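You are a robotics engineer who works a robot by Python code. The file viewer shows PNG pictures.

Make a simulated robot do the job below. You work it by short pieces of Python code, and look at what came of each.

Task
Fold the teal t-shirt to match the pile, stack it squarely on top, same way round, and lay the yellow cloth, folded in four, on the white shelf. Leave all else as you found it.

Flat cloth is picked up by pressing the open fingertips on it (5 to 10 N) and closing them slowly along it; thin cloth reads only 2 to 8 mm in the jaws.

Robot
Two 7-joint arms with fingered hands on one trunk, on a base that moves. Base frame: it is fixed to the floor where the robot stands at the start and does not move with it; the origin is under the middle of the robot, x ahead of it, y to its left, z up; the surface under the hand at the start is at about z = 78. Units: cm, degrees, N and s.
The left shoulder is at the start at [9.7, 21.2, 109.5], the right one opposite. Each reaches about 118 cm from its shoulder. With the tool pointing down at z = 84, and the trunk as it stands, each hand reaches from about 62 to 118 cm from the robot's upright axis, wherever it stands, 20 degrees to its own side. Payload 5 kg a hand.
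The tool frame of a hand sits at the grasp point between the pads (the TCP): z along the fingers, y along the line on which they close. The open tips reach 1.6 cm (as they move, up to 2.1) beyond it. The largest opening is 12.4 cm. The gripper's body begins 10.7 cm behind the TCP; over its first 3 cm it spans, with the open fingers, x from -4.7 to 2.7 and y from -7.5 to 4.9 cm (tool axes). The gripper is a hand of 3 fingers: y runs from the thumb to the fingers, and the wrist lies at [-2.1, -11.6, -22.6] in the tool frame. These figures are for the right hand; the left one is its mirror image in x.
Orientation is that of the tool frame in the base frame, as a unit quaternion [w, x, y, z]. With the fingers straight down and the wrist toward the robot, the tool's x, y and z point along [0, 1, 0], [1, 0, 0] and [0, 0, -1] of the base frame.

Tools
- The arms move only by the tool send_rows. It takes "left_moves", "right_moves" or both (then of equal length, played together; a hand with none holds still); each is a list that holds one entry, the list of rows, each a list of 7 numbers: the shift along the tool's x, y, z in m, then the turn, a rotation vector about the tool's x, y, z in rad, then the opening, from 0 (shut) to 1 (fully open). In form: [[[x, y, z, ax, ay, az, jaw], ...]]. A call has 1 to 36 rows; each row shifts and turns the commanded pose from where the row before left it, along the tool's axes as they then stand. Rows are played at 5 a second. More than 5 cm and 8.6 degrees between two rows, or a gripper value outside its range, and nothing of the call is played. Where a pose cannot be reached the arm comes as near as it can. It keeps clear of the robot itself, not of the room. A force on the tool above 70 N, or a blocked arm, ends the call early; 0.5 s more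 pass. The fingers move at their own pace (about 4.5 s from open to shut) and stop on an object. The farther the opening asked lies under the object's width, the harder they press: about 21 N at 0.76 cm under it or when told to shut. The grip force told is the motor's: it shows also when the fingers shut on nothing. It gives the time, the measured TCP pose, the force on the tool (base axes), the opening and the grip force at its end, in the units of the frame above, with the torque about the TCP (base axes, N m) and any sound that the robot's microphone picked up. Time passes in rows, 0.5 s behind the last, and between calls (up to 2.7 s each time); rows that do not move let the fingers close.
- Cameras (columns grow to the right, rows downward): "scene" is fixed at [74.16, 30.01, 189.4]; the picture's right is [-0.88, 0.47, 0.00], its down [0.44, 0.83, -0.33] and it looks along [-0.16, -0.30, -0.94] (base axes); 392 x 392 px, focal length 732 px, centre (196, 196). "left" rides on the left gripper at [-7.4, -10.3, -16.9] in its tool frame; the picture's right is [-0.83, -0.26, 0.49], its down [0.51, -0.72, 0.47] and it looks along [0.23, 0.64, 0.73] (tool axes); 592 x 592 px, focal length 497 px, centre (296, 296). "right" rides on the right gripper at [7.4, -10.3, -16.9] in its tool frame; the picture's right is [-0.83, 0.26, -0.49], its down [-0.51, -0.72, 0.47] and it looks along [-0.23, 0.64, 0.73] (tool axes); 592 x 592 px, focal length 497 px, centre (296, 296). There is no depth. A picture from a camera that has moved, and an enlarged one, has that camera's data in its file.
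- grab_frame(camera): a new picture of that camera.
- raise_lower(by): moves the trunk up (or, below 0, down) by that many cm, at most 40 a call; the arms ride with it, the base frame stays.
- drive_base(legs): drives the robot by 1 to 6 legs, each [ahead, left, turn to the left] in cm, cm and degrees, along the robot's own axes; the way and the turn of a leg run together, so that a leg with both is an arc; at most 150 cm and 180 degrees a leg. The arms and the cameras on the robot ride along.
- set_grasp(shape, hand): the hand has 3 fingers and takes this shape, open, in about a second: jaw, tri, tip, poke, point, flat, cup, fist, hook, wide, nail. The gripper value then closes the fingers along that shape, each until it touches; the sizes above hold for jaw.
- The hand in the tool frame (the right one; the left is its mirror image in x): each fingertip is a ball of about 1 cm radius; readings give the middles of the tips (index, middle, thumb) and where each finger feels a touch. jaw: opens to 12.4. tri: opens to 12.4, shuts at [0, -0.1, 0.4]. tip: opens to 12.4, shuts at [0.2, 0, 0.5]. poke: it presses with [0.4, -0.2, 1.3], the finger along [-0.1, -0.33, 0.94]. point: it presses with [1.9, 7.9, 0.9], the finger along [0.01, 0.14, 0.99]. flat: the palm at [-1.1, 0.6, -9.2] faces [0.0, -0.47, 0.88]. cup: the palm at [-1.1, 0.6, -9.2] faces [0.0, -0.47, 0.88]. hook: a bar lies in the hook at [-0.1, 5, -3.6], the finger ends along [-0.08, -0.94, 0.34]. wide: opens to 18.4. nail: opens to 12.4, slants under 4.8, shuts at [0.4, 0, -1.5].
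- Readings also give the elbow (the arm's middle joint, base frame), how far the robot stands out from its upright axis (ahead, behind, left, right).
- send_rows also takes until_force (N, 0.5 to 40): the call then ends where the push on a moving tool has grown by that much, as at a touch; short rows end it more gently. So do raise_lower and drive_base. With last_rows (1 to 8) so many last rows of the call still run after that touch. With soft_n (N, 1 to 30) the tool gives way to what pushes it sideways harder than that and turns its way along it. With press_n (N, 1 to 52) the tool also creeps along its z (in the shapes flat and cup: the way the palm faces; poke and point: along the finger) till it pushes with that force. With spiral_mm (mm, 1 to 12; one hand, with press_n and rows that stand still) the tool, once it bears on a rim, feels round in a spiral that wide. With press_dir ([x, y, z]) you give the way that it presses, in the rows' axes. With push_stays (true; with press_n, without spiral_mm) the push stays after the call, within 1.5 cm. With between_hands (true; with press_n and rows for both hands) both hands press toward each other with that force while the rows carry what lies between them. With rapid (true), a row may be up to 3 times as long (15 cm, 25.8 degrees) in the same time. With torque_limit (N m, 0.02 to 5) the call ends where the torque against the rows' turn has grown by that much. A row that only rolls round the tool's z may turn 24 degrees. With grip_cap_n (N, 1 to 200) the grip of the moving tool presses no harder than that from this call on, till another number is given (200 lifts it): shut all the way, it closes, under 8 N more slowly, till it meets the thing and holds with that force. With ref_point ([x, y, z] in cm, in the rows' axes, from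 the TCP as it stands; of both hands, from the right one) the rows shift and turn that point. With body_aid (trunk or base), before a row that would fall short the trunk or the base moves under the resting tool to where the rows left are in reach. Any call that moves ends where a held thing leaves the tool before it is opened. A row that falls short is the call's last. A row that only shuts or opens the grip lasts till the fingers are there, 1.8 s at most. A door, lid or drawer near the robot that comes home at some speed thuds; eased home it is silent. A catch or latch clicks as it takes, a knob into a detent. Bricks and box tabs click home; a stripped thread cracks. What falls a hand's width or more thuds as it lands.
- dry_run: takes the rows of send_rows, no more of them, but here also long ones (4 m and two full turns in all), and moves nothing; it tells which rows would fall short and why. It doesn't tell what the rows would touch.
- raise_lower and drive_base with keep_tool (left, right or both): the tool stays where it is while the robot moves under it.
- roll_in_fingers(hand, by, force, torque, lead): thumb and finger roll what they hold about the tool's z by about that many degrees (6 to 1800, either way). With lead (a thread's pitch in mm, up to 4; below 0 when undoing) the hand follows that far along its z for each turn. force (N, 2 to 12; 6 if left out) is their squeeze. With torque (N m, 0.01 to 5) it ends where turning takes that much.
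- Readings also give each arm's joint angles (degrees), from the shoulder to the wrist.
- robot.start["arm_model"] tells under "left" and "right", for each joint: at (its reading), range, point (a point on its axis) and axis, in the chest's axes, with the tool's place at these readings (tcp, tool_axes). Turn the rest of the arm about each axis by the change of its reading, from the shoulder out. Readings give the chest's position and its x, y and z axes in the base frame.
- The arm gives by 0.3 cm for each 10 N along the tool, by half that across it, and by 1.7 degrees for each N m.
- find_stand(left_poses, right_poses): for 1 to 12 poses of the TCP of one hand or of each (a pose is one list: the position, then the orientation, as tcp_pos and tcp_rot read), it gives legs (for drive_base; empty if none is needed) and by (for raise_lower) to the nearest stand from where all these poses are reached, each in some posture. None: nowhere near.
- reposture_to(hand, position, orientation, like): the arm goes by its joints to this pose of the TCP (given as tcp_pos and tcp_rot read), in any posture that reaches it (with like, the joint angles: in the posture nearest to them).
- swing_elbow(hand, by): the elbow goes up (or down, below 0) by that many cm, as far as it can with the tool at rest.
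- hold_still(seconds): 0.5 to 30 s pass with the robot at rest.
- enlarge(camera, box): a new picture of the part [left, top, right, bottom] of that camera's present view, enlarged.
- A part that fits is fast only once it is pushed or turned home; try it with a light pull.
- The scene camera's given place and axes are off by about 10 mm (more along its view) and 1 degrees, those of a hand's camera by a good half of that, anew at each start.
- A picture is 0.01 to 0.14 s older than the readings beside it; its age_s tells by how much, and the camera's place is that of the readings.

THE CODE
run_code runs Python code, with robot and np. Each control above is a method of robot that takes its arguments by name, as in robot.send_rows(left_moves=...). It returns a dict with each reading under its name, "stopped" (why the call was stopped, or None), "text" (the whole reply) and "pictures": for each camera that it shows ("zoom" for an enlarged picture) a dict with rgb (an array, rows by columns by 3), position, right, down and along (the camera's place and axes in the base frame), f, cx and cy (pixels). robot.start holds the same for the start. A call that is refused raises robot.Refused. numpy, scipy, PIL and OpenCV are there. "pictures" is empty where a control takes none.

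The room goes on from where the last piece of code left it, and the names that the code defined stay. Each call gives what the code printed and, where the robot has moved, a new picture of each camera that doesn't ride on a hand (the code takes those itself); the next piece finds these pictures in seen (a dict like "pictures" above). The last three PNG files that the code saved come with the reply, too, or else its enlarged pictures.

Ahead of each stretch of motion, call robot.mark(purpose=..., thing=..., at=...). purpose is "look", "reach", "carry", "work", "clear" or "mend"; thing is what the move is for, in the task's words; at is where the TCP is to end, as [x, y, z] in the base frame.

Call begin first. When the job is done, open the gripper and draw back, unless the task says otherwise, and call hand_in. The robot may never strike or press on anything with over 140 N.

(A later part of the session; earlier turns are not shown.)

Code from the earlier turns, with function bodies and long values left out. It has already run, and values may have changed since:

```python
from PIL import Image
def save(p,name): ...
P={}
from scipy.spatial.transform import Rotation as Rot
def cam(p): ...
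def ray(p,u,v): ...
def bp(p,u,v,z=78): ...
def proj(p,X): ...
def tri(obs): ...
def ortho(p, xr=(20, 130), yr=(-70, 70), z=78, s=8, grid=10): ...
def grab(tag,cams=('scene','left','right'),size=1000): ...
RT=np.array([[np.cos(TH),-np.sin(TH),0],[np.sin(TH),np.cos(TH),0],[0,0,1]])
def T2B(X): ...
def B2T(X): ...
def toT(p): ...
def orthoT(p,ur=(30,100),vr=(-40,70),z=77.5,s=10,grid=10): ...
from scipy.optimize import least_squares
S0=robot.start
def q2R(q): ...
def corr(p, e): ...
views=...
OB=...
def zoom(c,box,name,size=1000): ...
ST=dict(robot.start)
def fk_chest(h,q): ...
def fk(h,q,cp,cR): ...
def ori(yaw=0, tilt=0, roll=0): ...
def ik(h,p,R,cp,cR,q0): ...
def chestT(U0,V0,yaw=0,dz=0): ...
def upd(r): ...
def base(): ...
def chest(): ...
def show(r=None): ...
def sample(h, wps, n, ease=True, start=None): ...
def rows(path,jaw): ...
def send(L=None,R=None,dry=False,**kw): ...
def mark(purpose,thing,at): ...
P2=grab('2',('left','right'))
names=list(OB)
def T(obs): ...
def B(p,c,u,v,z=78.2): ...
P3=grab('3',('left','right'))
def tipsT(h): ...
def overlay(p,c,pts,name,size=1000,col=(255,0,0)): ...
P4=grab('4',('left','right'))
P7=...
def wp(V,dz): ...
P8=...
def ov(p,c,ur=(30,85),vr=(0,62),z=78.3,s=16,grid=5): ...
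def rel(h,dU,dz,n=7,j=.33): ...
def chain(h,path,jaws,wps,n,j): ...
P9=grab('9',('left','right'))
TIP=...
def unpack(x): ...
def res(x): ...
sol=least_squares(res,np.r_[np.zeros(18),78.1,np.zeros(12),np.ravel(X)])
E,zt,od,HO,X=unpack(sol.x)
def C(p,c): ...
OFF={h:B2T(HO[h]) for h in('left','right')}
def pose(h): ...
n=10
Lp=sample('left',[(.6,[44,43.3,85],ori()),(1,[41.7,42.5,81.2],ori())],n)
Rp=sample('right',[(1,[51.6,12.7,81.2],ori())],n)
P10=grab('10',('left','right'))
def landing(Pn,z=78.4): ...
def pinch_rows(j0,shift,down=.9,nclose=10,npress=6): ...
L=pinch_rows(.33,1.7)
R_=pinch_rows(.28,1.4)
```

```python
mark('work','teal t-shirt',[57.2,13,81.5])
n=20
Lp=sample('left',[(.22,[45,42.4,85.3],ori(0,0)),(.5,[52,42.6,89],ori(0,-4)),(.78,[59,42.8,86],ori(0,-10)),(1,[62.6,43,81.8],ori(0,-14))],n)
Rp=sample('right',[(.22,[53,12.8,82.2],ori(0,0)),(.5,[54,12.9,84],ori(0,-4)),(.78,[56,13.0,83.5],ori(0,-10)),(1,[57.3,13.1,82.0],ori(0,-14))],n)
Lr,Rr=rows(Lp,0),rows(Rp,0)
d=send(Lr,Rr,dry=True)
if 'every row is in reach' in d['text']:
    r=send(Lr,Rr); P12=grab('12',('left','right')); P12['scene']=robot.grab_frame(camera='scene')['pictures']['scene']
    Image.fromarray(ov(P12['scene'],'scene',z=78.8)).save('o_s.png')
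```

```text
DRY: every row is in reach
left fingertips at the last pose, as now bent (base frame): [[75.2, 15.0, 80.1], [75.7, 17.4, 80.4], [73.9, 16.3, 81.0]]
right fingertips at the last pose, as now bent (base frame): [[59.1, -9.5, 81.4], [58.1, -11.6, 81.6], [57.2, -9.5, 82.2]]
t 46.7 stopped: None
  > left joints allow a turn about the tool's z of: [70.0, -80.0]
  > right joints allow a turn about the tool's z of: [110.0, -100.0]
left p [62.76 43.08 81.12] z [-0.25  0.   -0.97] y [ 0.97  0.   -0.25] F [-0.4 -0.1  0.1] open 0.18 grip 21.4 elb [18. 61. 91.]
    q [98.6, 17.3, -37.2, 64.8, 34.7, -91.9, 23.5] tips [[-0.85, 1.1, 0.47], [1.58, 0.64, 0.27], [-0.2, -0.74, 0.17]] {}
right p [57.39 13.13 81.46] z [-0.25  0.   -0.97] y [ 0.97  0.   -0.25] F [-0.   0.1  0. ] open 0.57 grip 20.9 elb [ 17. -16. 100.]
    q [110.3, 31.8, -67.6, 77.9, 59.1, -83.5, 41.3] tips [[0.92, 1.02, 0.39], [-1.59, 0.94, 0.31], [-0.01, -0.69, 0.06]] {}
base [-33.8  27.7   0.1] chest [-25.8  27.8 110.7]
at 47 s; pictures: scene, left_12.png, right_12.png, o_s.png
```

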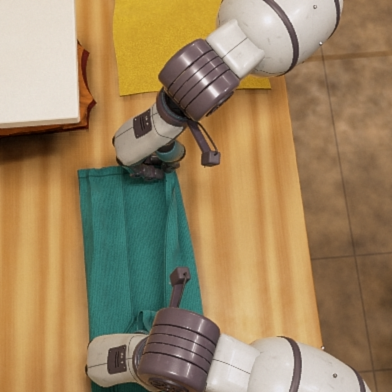

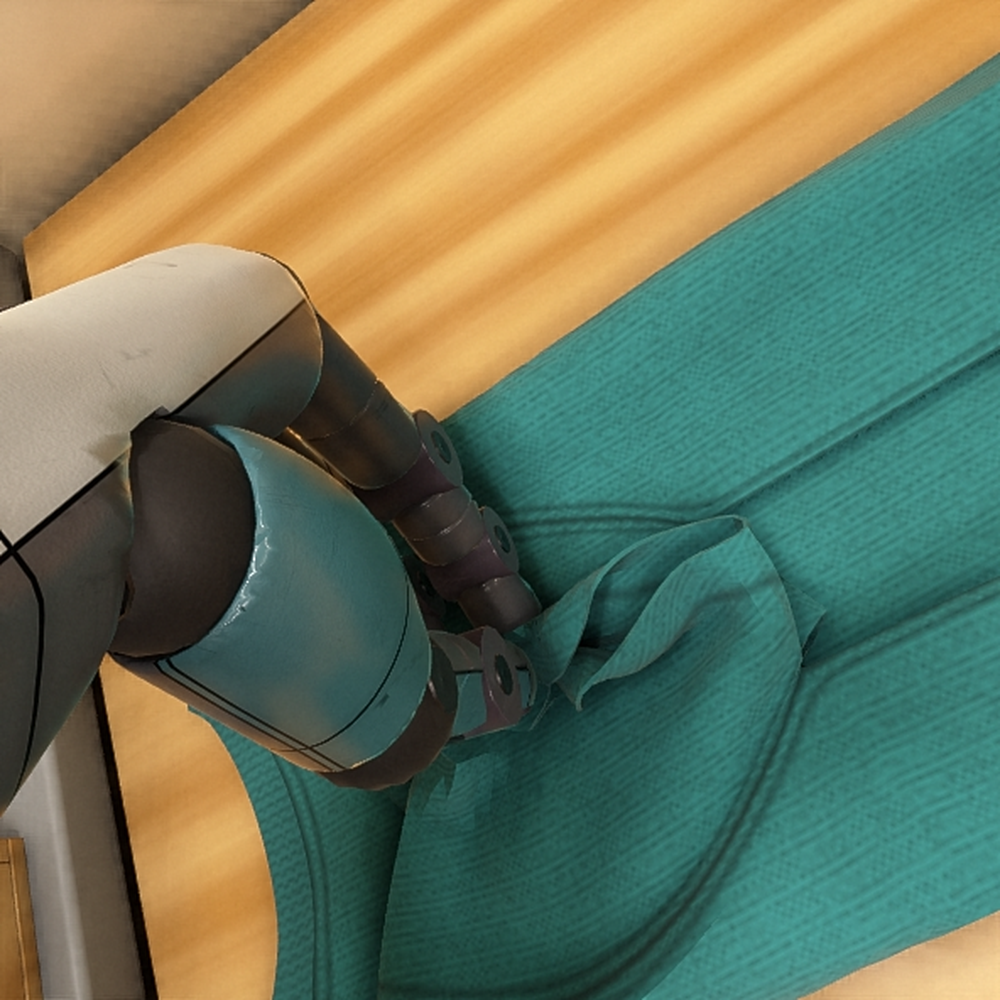

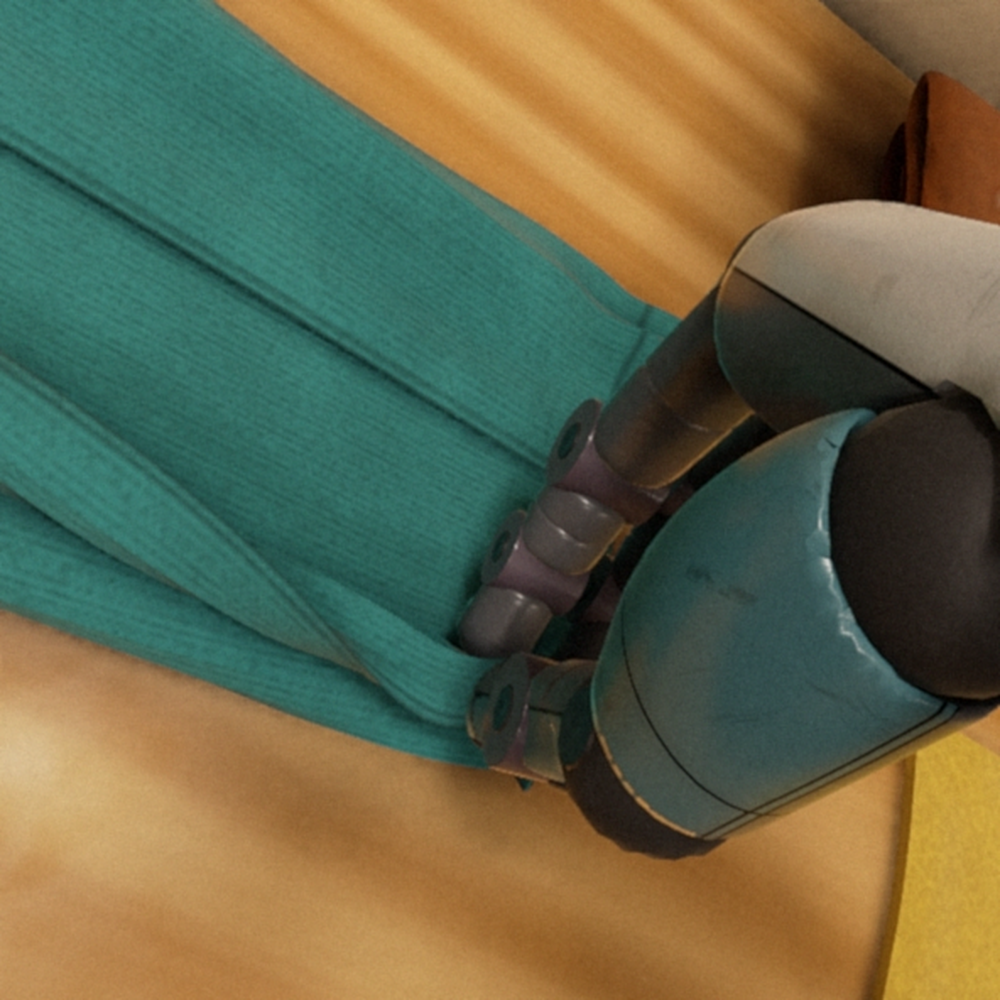

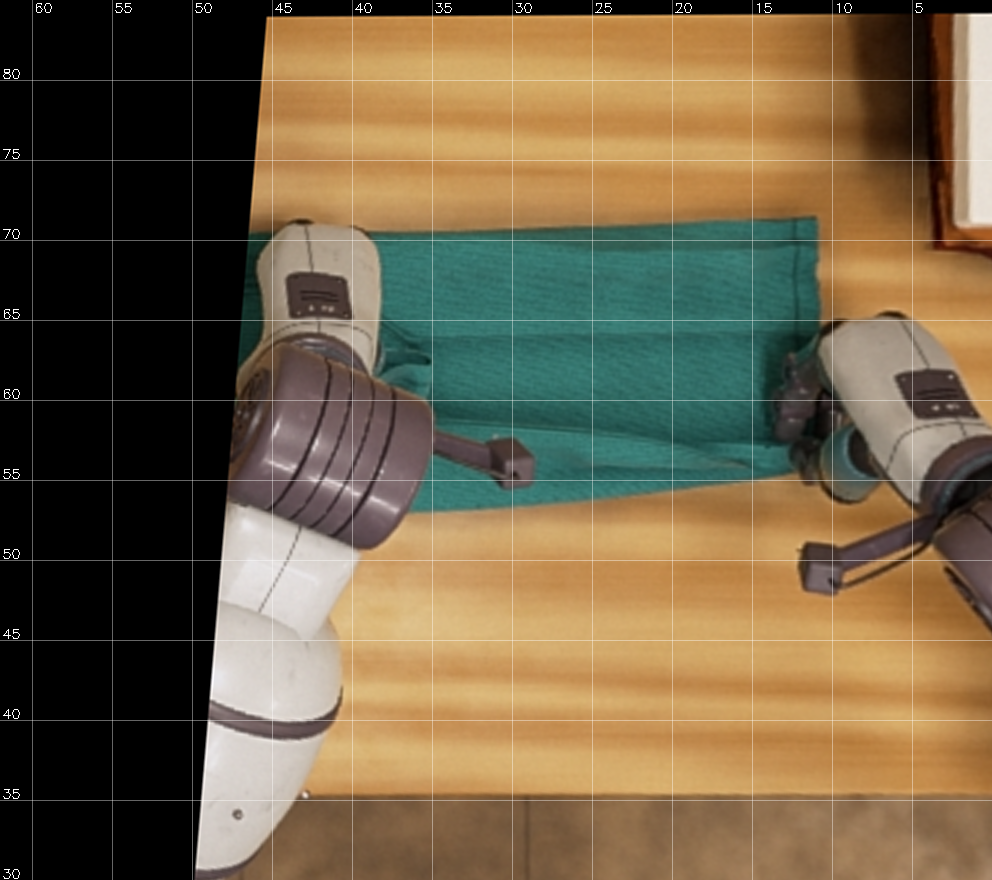

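```python
mark('clear','teal t-shirt',[63,13,87])
out={}
for h,j,sw in(('left',.33,3.5),('right',.3,3.0)):
    p,R=pose(h)
    path=sample(h,[(1,[p[0]+1.8,p[1],81.4],ori(0,-3))],7,ease=False); jw=list(np.linspace(0,j,7)[1:])+[j]
    q=path[-1][0]
    path,jw=chain(h,path,jw,[(.45,q+[sw,0,0.1],ori()),(.7,q+[sw+1,0,2.5],ori()),(1,[q[0]+sw-.5,q[1]+(5 if h=='left' else 1),88],ori())],12,j)
    out[h]=rows(path,jw)
r=send(out['left'],out['right'])
P13=grab('13',('left','right')); P13['scene']=robot.grab_frame(camera='scene')['pictures']['scene']
Image.fromarray(ov(P13['scene'],'scene',z=78.8)).save('o_s.png')
```

```text
t 51.1 stopped: None
  > left joints allow a turn about the tool's z of: [70.0, -90.0]
  > right joints allow a turn about the tool's z of: [120.0, -110.0]
left p [67.49 48.04 88.01] z [-0.  0. -1.] y [ 1.  0. -0.] F [-0.2 -0.1  0.1] open 3.96 grip 0.1 elb [18. 65. 93.]
    q [100.2, 21.5, -35.2, 68.4, 32.3, -82.7, 21.7] tips [[-0.83, 2.95, 0.52], [1.57, 2.97, 0.49], [0.03, -3.16, 0.26]] {}
right p [61.67 14.02 88.06] z [ 0.  0. -1.] y [1. 0. 0.] F [-0.   0.5  0.2] open 3.69 grip 0.0 elb [ 17. -16. 102.]
    q [113.0, 32.5, -67.1, 81.4, 50.8, -77.1, 44.6] tips [[0.89, 2.79, 0.56], [-1.62, 2.8, 0.5], [0.01, -2.92, 0.33]] {}
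base [-33.8  27.7   0.1] chest [-25.8  27.8 110.6]
at 51 s; pictures: scene, left_13.png, right_13.png, o_s.png
```

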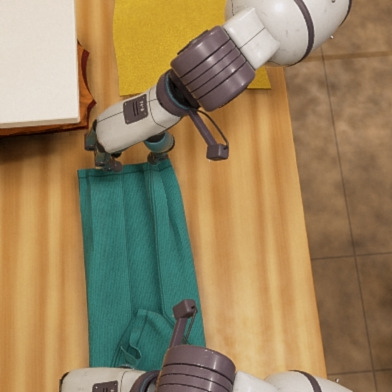

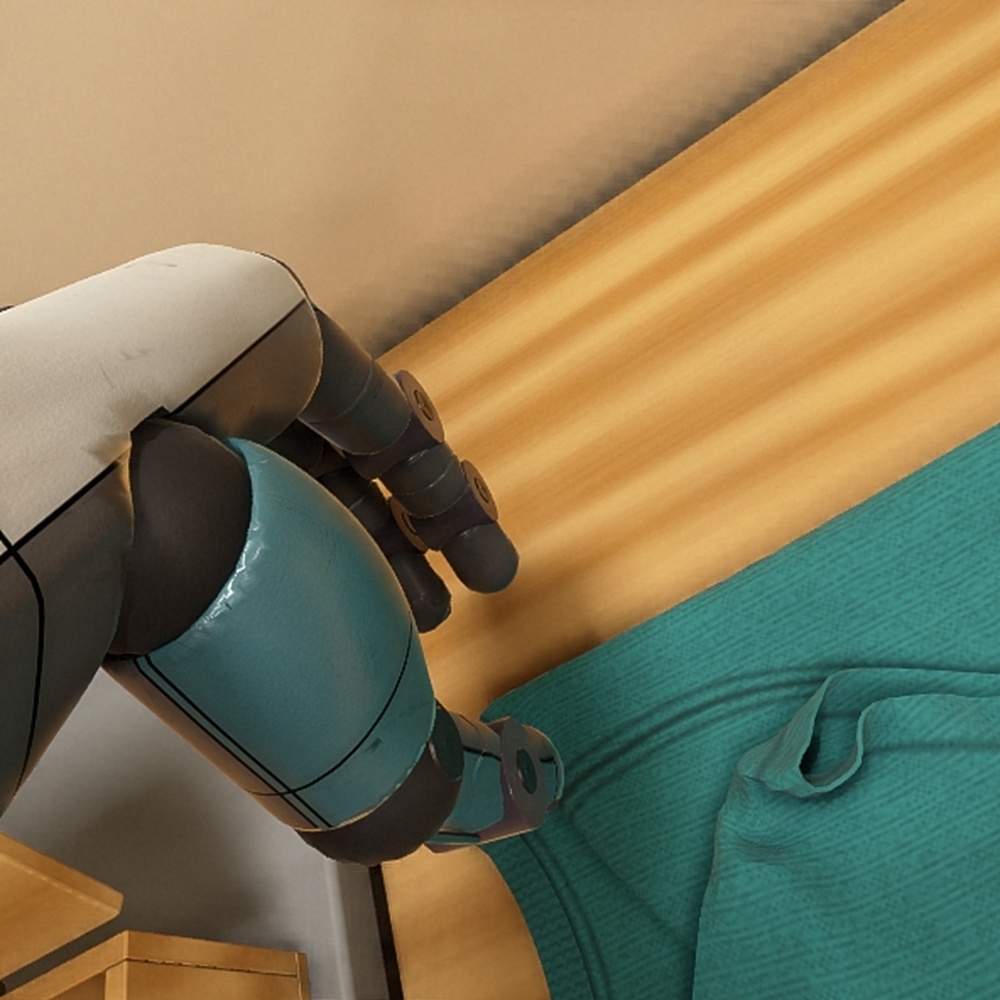

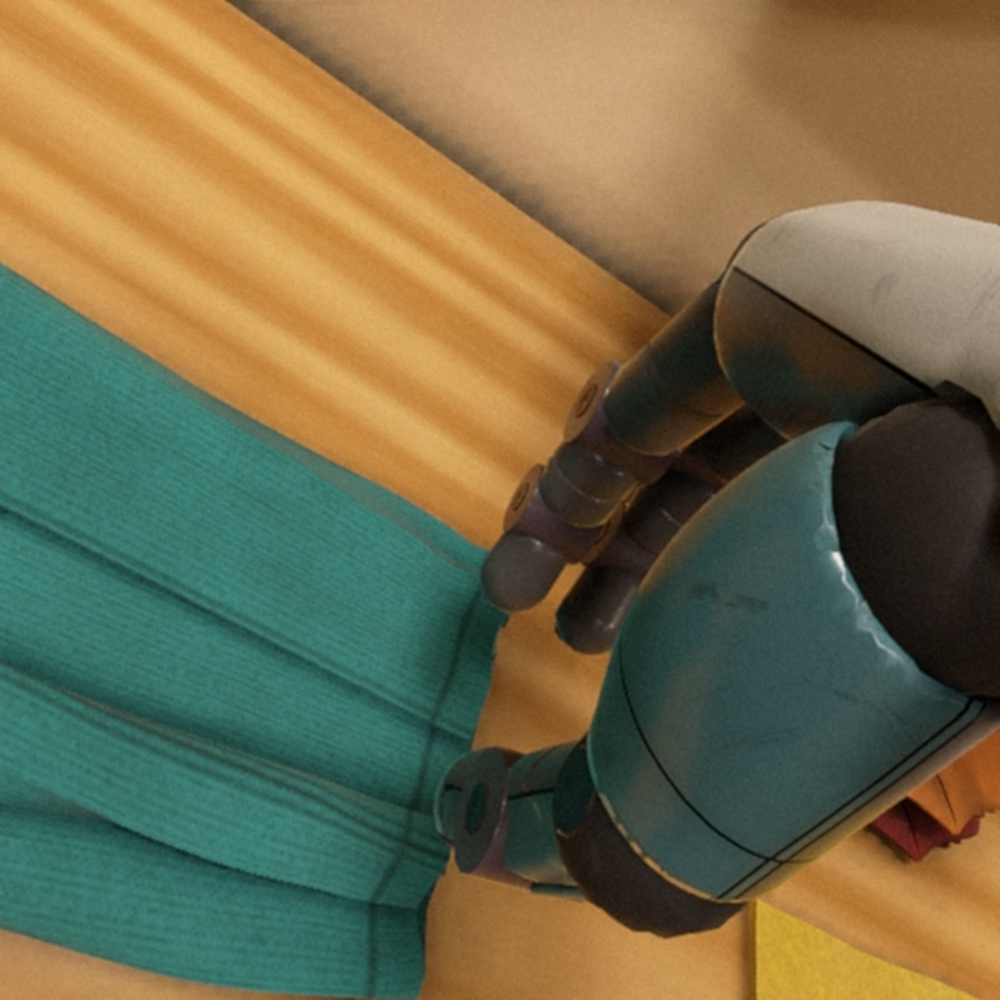

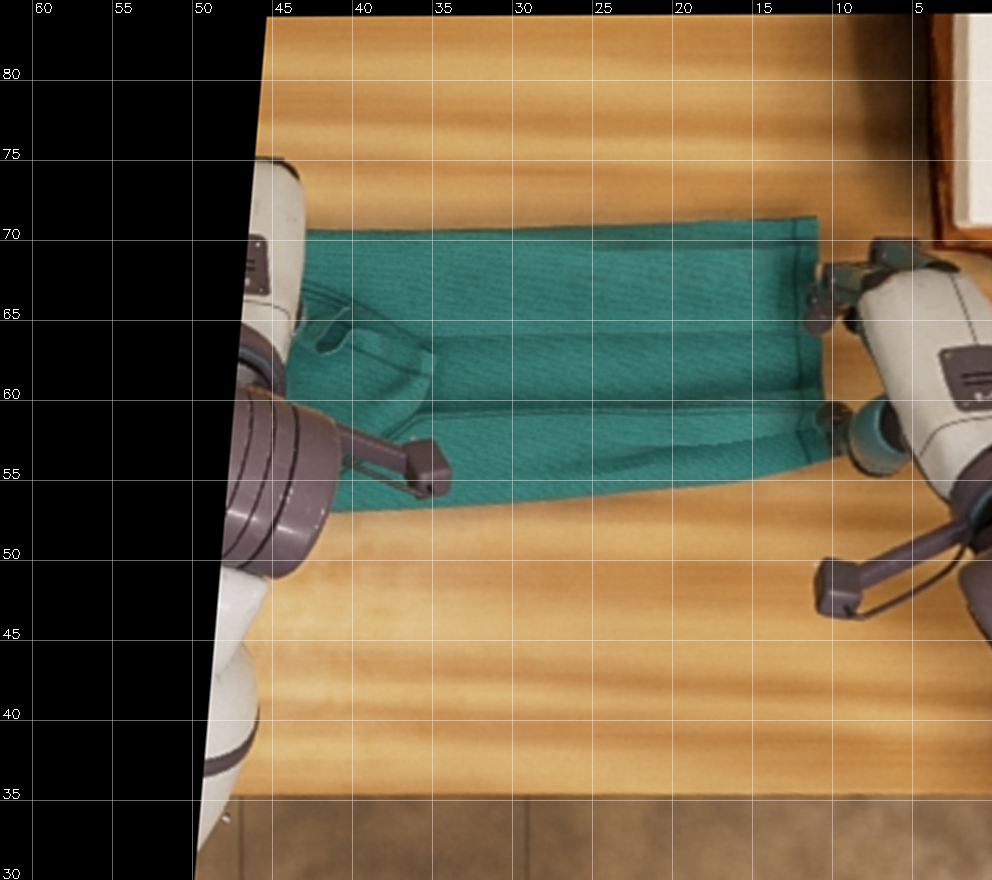

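```python
Za=zoom('left',[380,360,592,572],'z1.png')
Zb=zoom('scene',[60,145,220,305],'z2.png')
Image.fromarray(np.hstack([ov(P12['left'],'left',(45,80),(30,62),z=78.7,s=20),ov(P13['left'],'left',(45,80),(30,62),z=78.7,s=20)])).save('o_l.png')
print('lid',T([(P13['left'],'left',122,912),(P2['left'],'left',277,148),(P['left'],'left',345,268)]))
print('lid top',B(P13['left'],'left',0,833,90),B(P7['left'],'left',97,705,105))
```

```text
lid (array([66.3, 61.2, 87.6]), array([0.09, 0.1 , 0.11]))
lid top [69.  63.4 90. ] [ 86.6 110.3 105. ]
at 51 s; pictures: z1.png, z2.png, o_l.png
```

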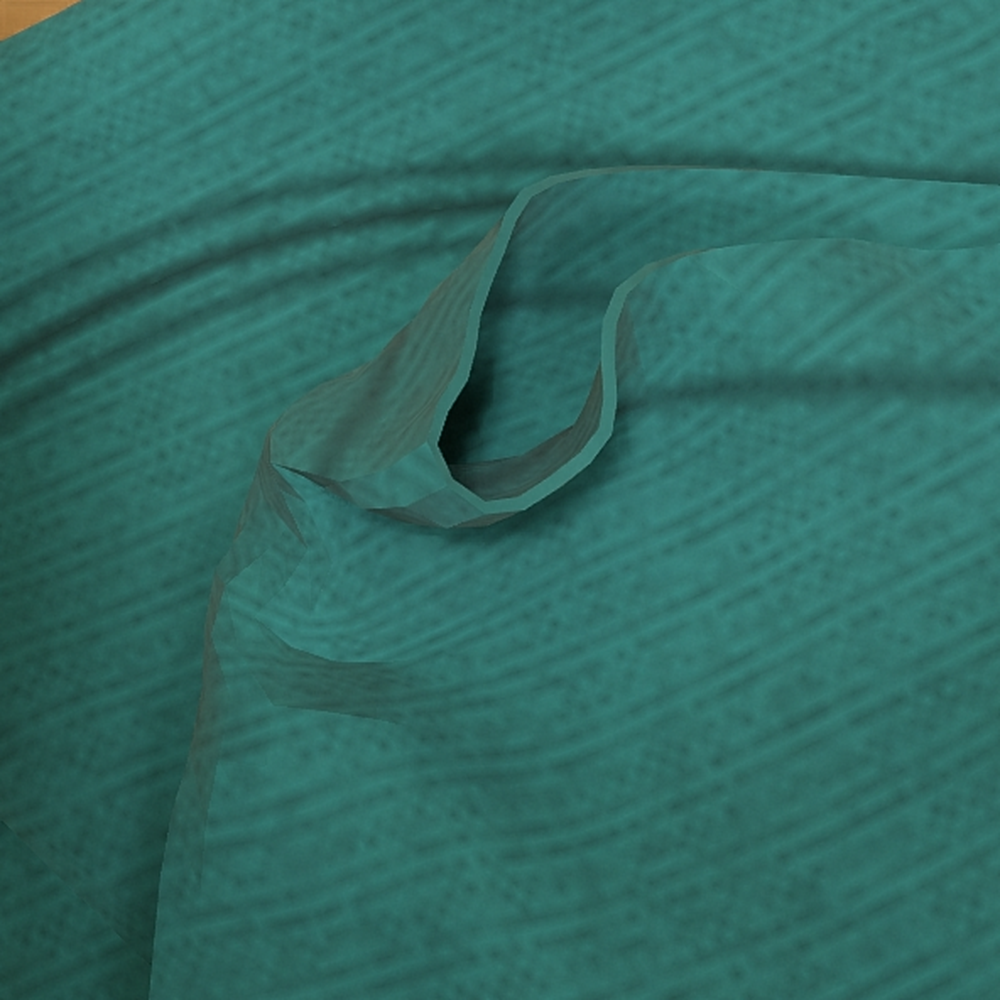

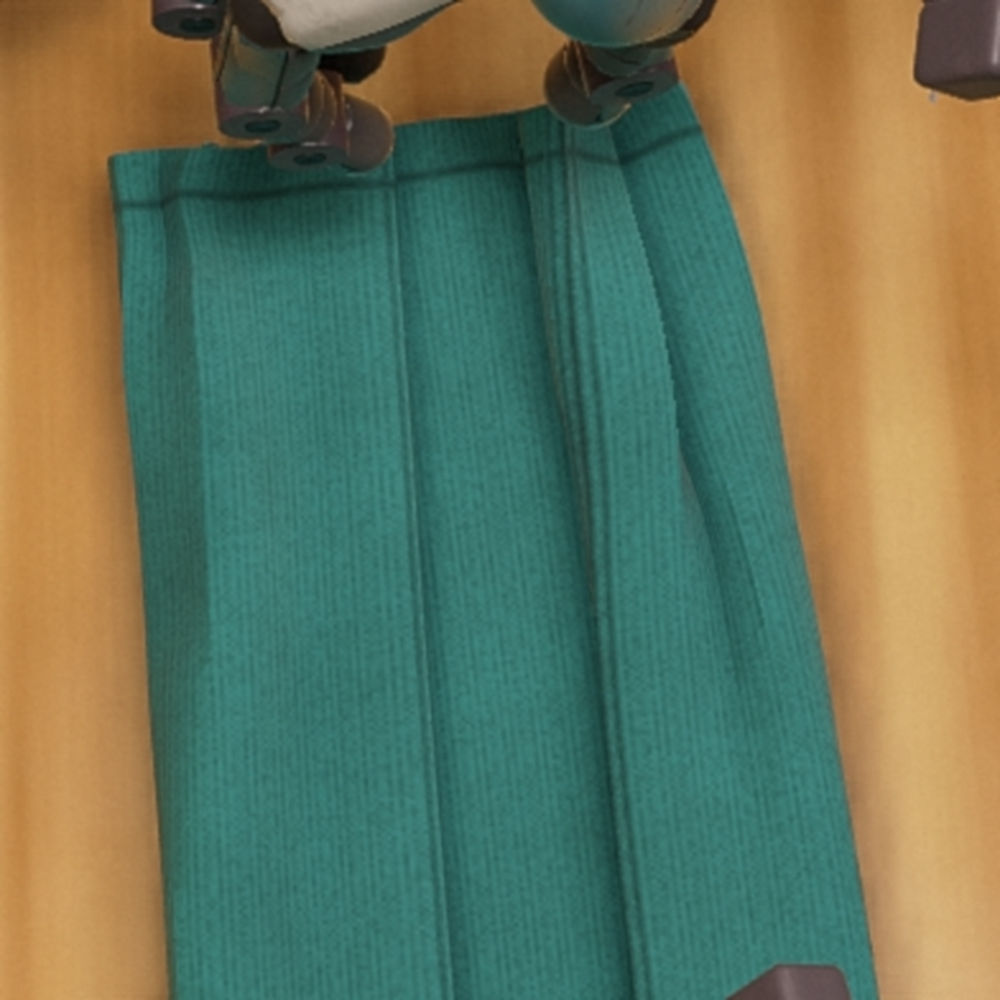

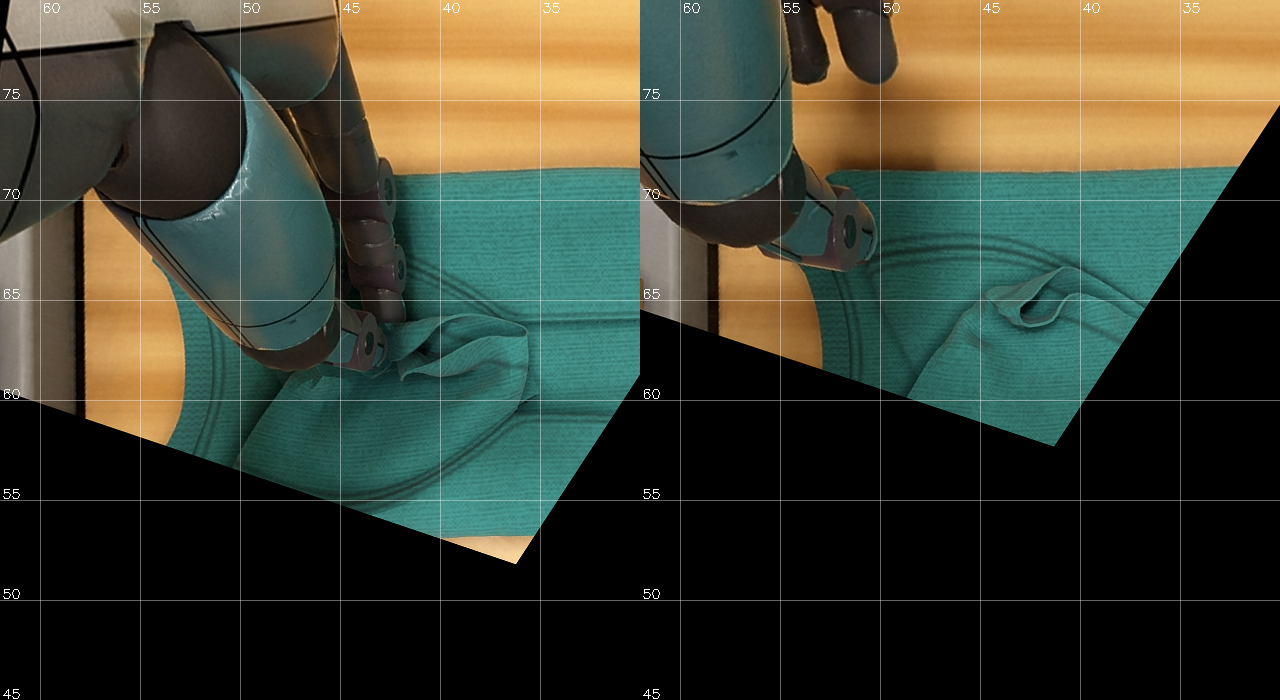

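```python
def ori2(yaw=0,tilt=0,splay=0):
    # splay: turn about the tool's y (jaw axis)
    return ori(yaw,tilt)@Rot.from_euler('y',splay,degrees=True).as_matrix()
print(ori2(0,0,15)[:,2])
cp,cR=chest()
def chk(h,seq,q=None,cp=None,cR=None):
    if cp is None: cp,cR=chest()
    q=np.array(ST[h+'_joint angles']) if q is None else q
    for p,R in seq:
        q,e1,e2=ik(h,np.array(p,float),R,cp,cR,q); pts=fk(h,q,cp,cR)[2]
        print(h,np.round(p,1),q.round(0),round(e1,1),round(e2,1),'elb',pts[3].round(0),'wr',pts[5].round(0))
    return q
POLE=np.array([52.3,31.3,0]); ANG=-92.3
def spin(p,R,a):
    Rz=Rot.from_euler('z',a,degrees=True).as_matrix(); return POLE+Rz@(np.array(p)-POLE),Rz@R
st={'left':([65,45,80.2],ori(30,-1.5)),'right':([58.3,20,80],ori(75))}
for h,sg in(('left',-1),('right',1)):
    q=chk(h,[spin(*st[h],a) for a in np.linspace(0,ANG,4)])
    V=21-5*sg
    chk(h,[([34,V,86],ori2(0,35,15*sg)),([30,V,79],ori2(0,75,15*sg)),([33.8,V,78.3],ori2(0,75,15*sg)),([31,V,90],ori2(0,55,15*sg)),([30,V,100],ori2(0,35,15*sg)),([43,V,95],ori2(0,10,15*sg)),([52,V,81.5],ori2(0,-15,15*sg))],q)
```

```text
[ 0.          0.25881905 -0.96592583]
left [65.  45.  80.2] [ 95.  16. -38.  71.  14. -93.  53.] 0.0 0.0 elb [17. 60. 88.] wr [ 54.  41. 103.]
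left [70.2 36.6 80.2] [100.  11. -38.  57.  26. -76.  25.] 0.0 0.0 elb [20. 55. 91.] wr [ 59.  39. 103.]
left [70.4 26.7 80.2] [104.   3. -36.  45.  41. -70.  -9.] 0.0 0.0 elb [21. 49. 94.] wr [ 62.  34. 103.]
left [65.5 18.1 80.2] [106.  -3. -34.  40.  54. -75. -39.] 0.0 0.0 elb [22. 45. 96.] wr [ 62.  29. 103.]
left [34 26 86] [ 38. -21. -14. 136.  -9. -69.  -2.] 0.0 0.0 elb [-19.  31.  65.] wr [12. 34. 97.]
left [30 26 79] [ 18.  -4. -18. 124.  -7.   4.   1.] 0.0 0.0 elb [-35.  44.  63.] wr [ 7. 34. 73.]
left [33.8 26.  78.3] [ 23.  -5. -17. 119.  -6.   4.   2.] 0.0 0.0 elb [-32.  44.  62.] wr [10. 34. 73.]
left [31 26 90] [ 30. -13. -19. 140.  -8. -44.  -1.] 0.0 0.0 elb [-26.  37.  63.] wr [ 7. 34. 93.]
left [ 30  26 100] [ 57. -21. -19. 142. -16. -94.   4.] 0.9 0.7 elb [-5. 31. 69.] wr [  9.  33. 111.]
left [43 26 95] [  72.  -21.   -5.  117.  -10. -106.    8.] 0.0 0.0 elb [ 5. 31. 76.] wr [ 28.  34. 114.]
left [52.  26.  81.5] [  80.  -19.    3.   86.   -7. -107.   11.] 0.0 0.0 elb [10. 34. 79.] wr [ 46.  34. 105.]
right [58.3 20.  80. ] [103.  24. -52.  64.  84. -77. -46.] 0.0 0.0 elb [ 18. -10.  94.] wr [ 57.   8. 103.]
right [51.7 18.5 80. ] [ 93.  33. -48.  91.  62. -73.  -1.] 0.0 0.0 elb [ 12. -17.  89.] wr [ 45.   9. 103.]
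right [45.2 20.6 80. ] [ 87.  32. -47. 108.  37. -88.  38.] 0.0 0.0 elb [ 10. -16.  85.] wr [ 34.  16. 103.]
right [40.8 25.8 80. ] [  86.   21.  -51.  112.   19. -112.   68.] 0.0 0.0 elb [12. -8. 82.] wr [ 29.  27. 103.]
right [34 16 86] [ 65.  52. -43. 139.   3. -65.  71.] 0.0 0.0 elb [ -7. -30.  83.] wr [12.  8. 97.]
right [30 16 79] [ 55.  55. -65. 127. -82. -60. 117.] 0.0 0.0 elb [-13. -31.  82.] wr [ 6.  8. 73.]
right [33.8 16.  78.3] [ 58.  53. -65. 123. -81. -58. 119.] 0.0 0.0 elb [-11. -30.  81.] wr [10.  8. 73.]
right [31 16 90] [ 74.  61. -64. 142. -33. -61.  95.] 1.2 1.0 elb [ -7. -34.  90.] wr [ 8.  8. 92.]
right [ 30  16 100] [101.  60. -58. 142.  28. -72.  79.] 3.3 3.6 elb [  1. -33. 100.] wr [ 13.   8. 112.]
right [43 16 95] [105.  50. -59. 120.  50. -75.  67.] 0.0 0.0 elb [  7. -28. 100.] wr [ 28.   8. 114.]
right [52.  16.  81.5] [104.  37. -62.  89.  65. -79.  52.] 0.0 0.0 elb [ 13. -20.  96.] wr [ 46.   8. 105.]
at 51 s; pictures: none, as the robot has not moved
```

```python
mark('reach','teal t-shirt',[58.3,20,80])
n=14
Lp=sample('left',[(.7,[65.3,45.3,85],ori(26,-1.5)),(1,[65,45,82.0],ori(30,-1.5))],n)
Rp=sample('right',[(.7,[58.5,19.7,85],ori(62)),(1,[58.3,20,81.7],ori(75))],n)
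Lr,Rr=rows(Lp,.48),rows(Rp,.48)
d=send(Lr,Rr,dry=True)
if 'every row is in reach' in d['text']:
    r=send(Lr,Rr)
    rr=[[0,0,.005,0,0,0,.48]]*2+[[0,0,0,0,0,0,.48]]*6
    r=send(rr,rr,press_n=5)
    print([B2T(ST[h+'_torque']).round(2) for h in('left','right')])
    P14=grab('14')
```

```text
DRY: every row is in reach
left fingertips at the last pose, as now bent (base frame): [[80.5, 16.6, 81.1], [80.2, 19.1, 81.1], [74.3, 16.7, 81.4]]
right fingertips at the last pose, as now bent (base frame): [[62.5, -1.0, 81.8], [64.5, -2.5, 81.8], [59.7, -6.0, 82.0]]
t 54.4 stopped: None
  > left joints allow a turn about the tool's z of: [120.0, -70.0]
  > right joints allow a turn about the tool's z of: [150.0, -50.0]
left p [65.05 45.01 82.02] z [-0.02 -0.01 -1.  ] y [ 0.87  0.5  -0.03] F [0.1 0.  0.6] open 5.76 grip 0.0 elb [18. 61. 89.]
    q [96.2, 16.8, -38.5, 70.8, 15.1, -94.0, 53.1] tips [[-0.94, 4.01, 0.5], [1.6, 3.99, 0.45], [-0.02, -4.13, 0.35]] {}
right p [58.35 20.06 81.65] z [-0.  0. -1.] y [0.26 0.97 0.  ] F [-0.1 -0.1  0.1] open 5.94 grip 0.0 elb [ 18. -12.  98.]
    q [108.2, 26.4, -61.3, 64.2, 92.3, -73.9, -44.6] tips [[0.89, 3.91, 0.5], [-1.58, 4.0, 0.49], [-0.03, -4.08, 0.32]] {}
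base [-33.8  27.7   0.1] chest [-25.8  27.8 110.6]
t 56.1 stopped: None
  > left joints allow a turn about the tool's z of: [110.0, -70.0]
  > right joints allow a turn about the tool's z of: [150.0, -50.0]
left p [64.94 45.03 80.11] z [-0.02 -0.01 -1.  ] y [ 0.87  0.5  -0.02] F [0.8 0.4 4.1] open 5.97 grip 0.0 elb [17. 61. 88.]
    q [94.8, 16.9, -38.6, 70.8, 14.4, -92.5, 53.5] tips [[-0.91, 4.04, 0.54], [1.6, 3.99, 0.45], [-0.02, -4.13, 0.35]] {}
right p [58.34 20.1  80.13] z [-0.  0. -1.] y [0.26 0.97 0.  ] F [ 0.5 -0.8  5.2] open 5.91 grip 0.0 elb [ 18. -12.  97.]
    q [107.1, 26.2, -61.2, 63.9, 91.7, -73.0, -45.2] tips [[0.82, 3.89, 0.53], [-1.58, 4.0, 0.49], [-0.01, -4.0, 0.43]] {}
base [-33.8  27.7   0.1] chest [-25.9  27.8 110.7]
[array([ 0.02, -0.1 , -0.06]), array([-0.09, -0.  ,  0.  ])]
at 56 s; pictures: scene, scene_14.png, left_14.png, right_14.png
```

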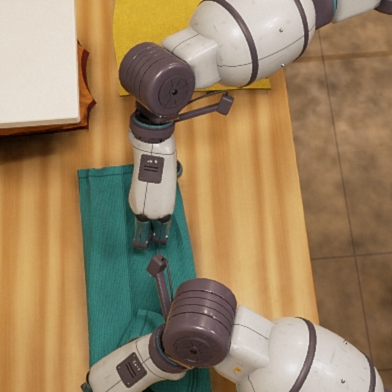

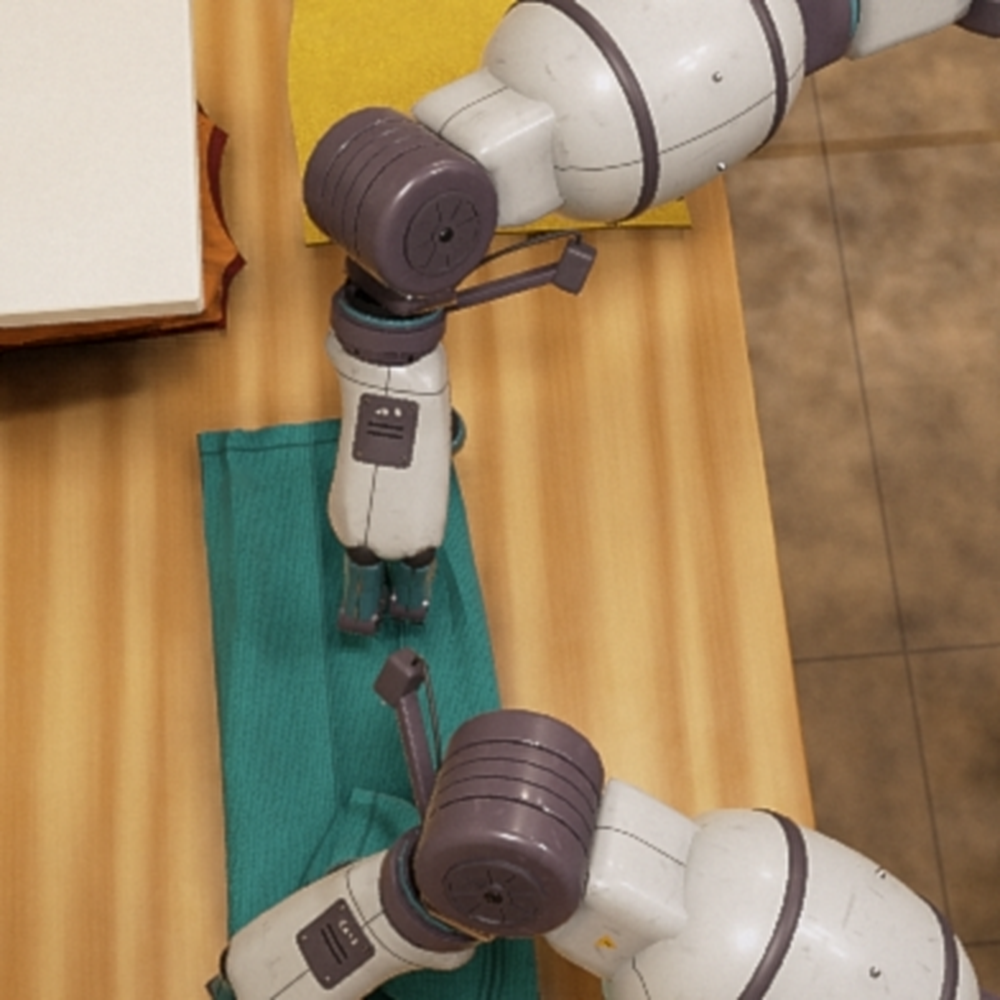

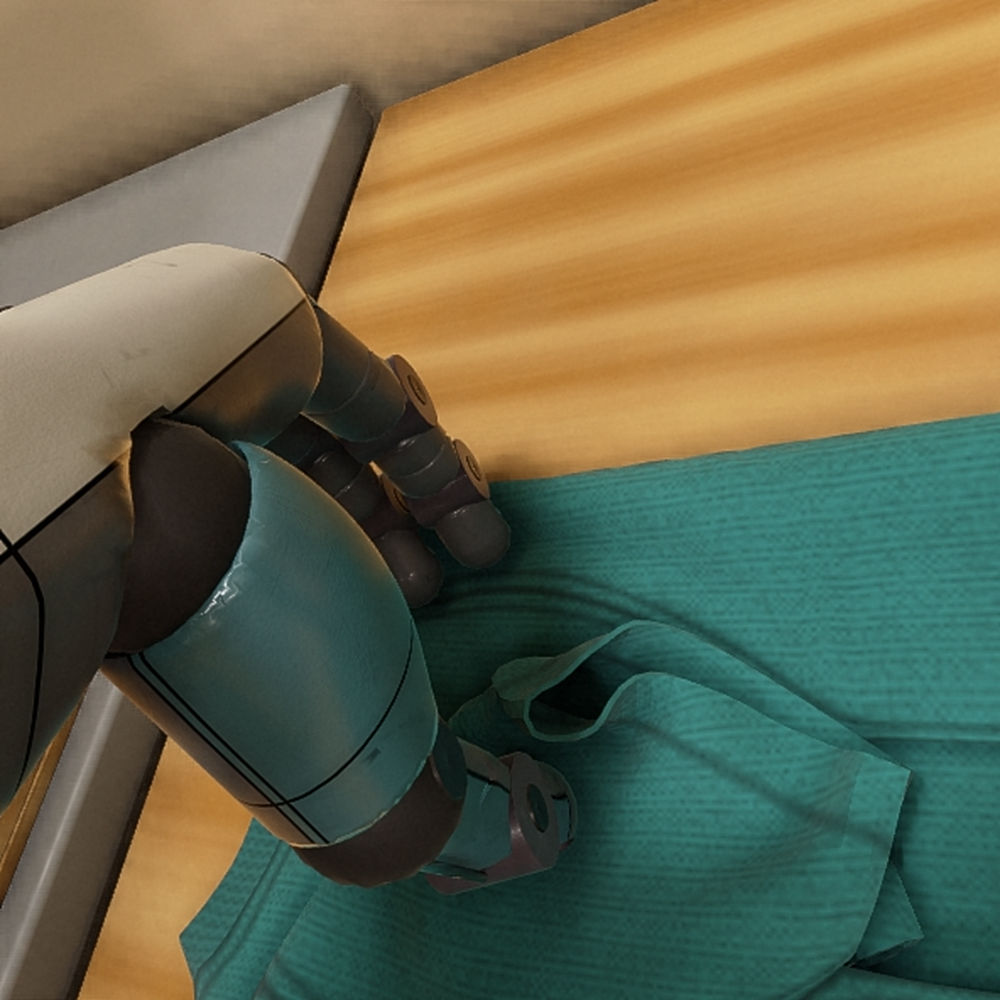

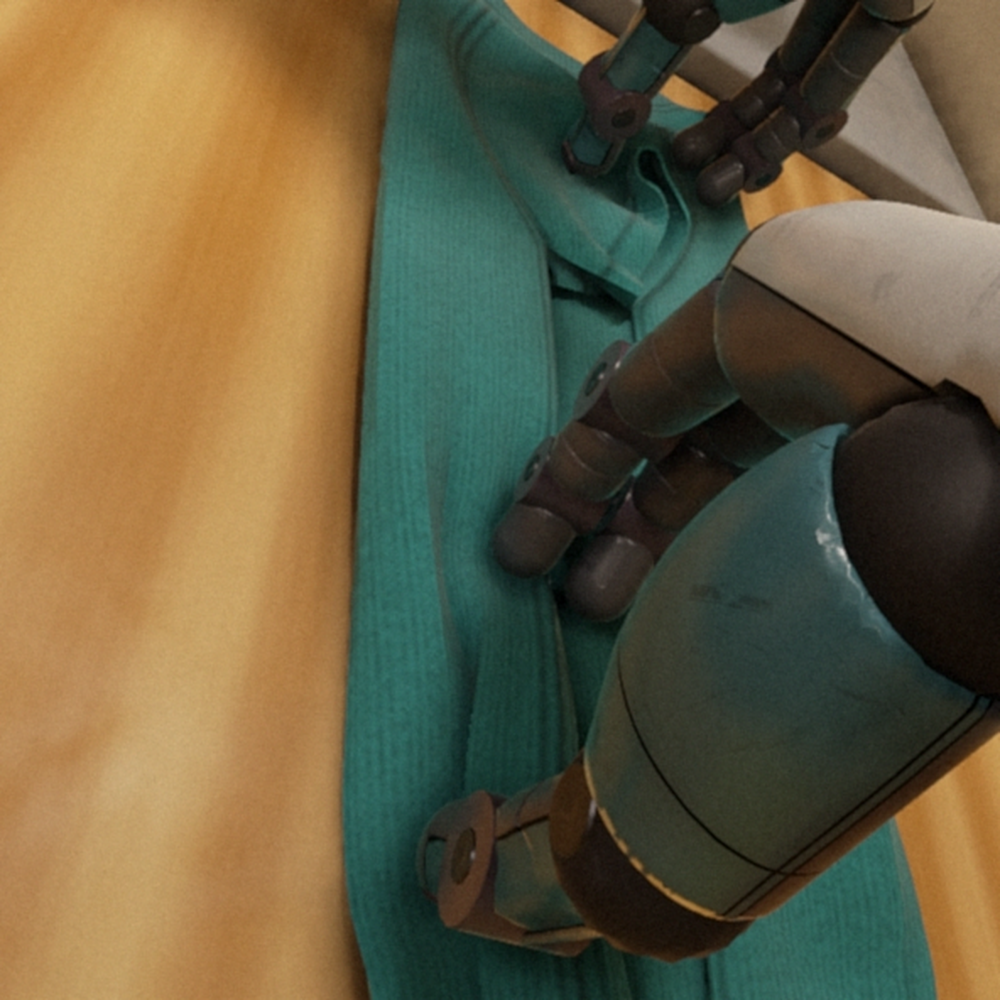

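```python
def spinrows(h,a,n,j=.48):
    p,R=pose(h); s=np.linspace(0,1,n+1); s=.6*s+.4*(3*s**2-2*s**3)
    return rows([spin(p,R,a*x) for x in s],j)
d=send(spinrows('left',ANG,30),spinrows('right',ANG,30),dry=True)
R0={h:pose(h) for h in('left','right')}
if 'every row is in reach' in d['text']:
    mark('work','teal t-shirt',spin(*pose('right'),ANG)[0])
    r=send(spinrows('left',-14,7),spinrows('right',-14,7),press_n=5)
    P15=grab('15')
```

```text
DRY: every row is in reach
left fingertips at the last pose, as now bent (base frame): [[67.2, -12.1, 79.0], [69.7, -11.8, 79.0], [67.3, -3.9, 79.4]]
right fingertips at the last pose, as now bent (base frame): [[51.0, 6.2, 79.9], [49.5, 4.3, 79.9], [44.4, 10.7, 80.0]]
t 58.0 stopped: None
  > left joints allow a turn about the tool's z of: [90.0, -70.0]
  > right joints allow a turn about the tool's z of: [150.0, -90.0]
left p [67.86 41.56 80.07] z [-0.02 -0.   -1.  ] y [ 0.96  0.28 -0.02] F [-0.7  1.5  4.1] open 5.94 grip 0.2 elb [18. 59. 90.]
    q [97.2, 14.5, -39.2, 64.6, 19.3, -83.9, 41.4] tips [[-0.89, 3.9, 0.48], [1.63, 3.87, 0.49], [0.01, -3.99, 0.31]] {}
right p [55.43 19.04 79.98] z [ 0.    0.01 -1.  ] y [0.49 0.87 0.01] F [1.  0.6 4.9] open 6.0 grip 0.0 elb [ 15. -17.  96.]
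    q [104.3, 32.8, -61.8, 77.7, 83.5, -66.9, -24.3] tips [[0.82, 3.89, 0.53], [-1.58, 4.0, 0.49], [0.07, -4.11, 0.37]] {}
base [-33.8  27.7   0.1] chest [-25.9  27.8 110.6]
at 58 s; pictures: scene, scene_15.png, left_15.png, right_15.png
```

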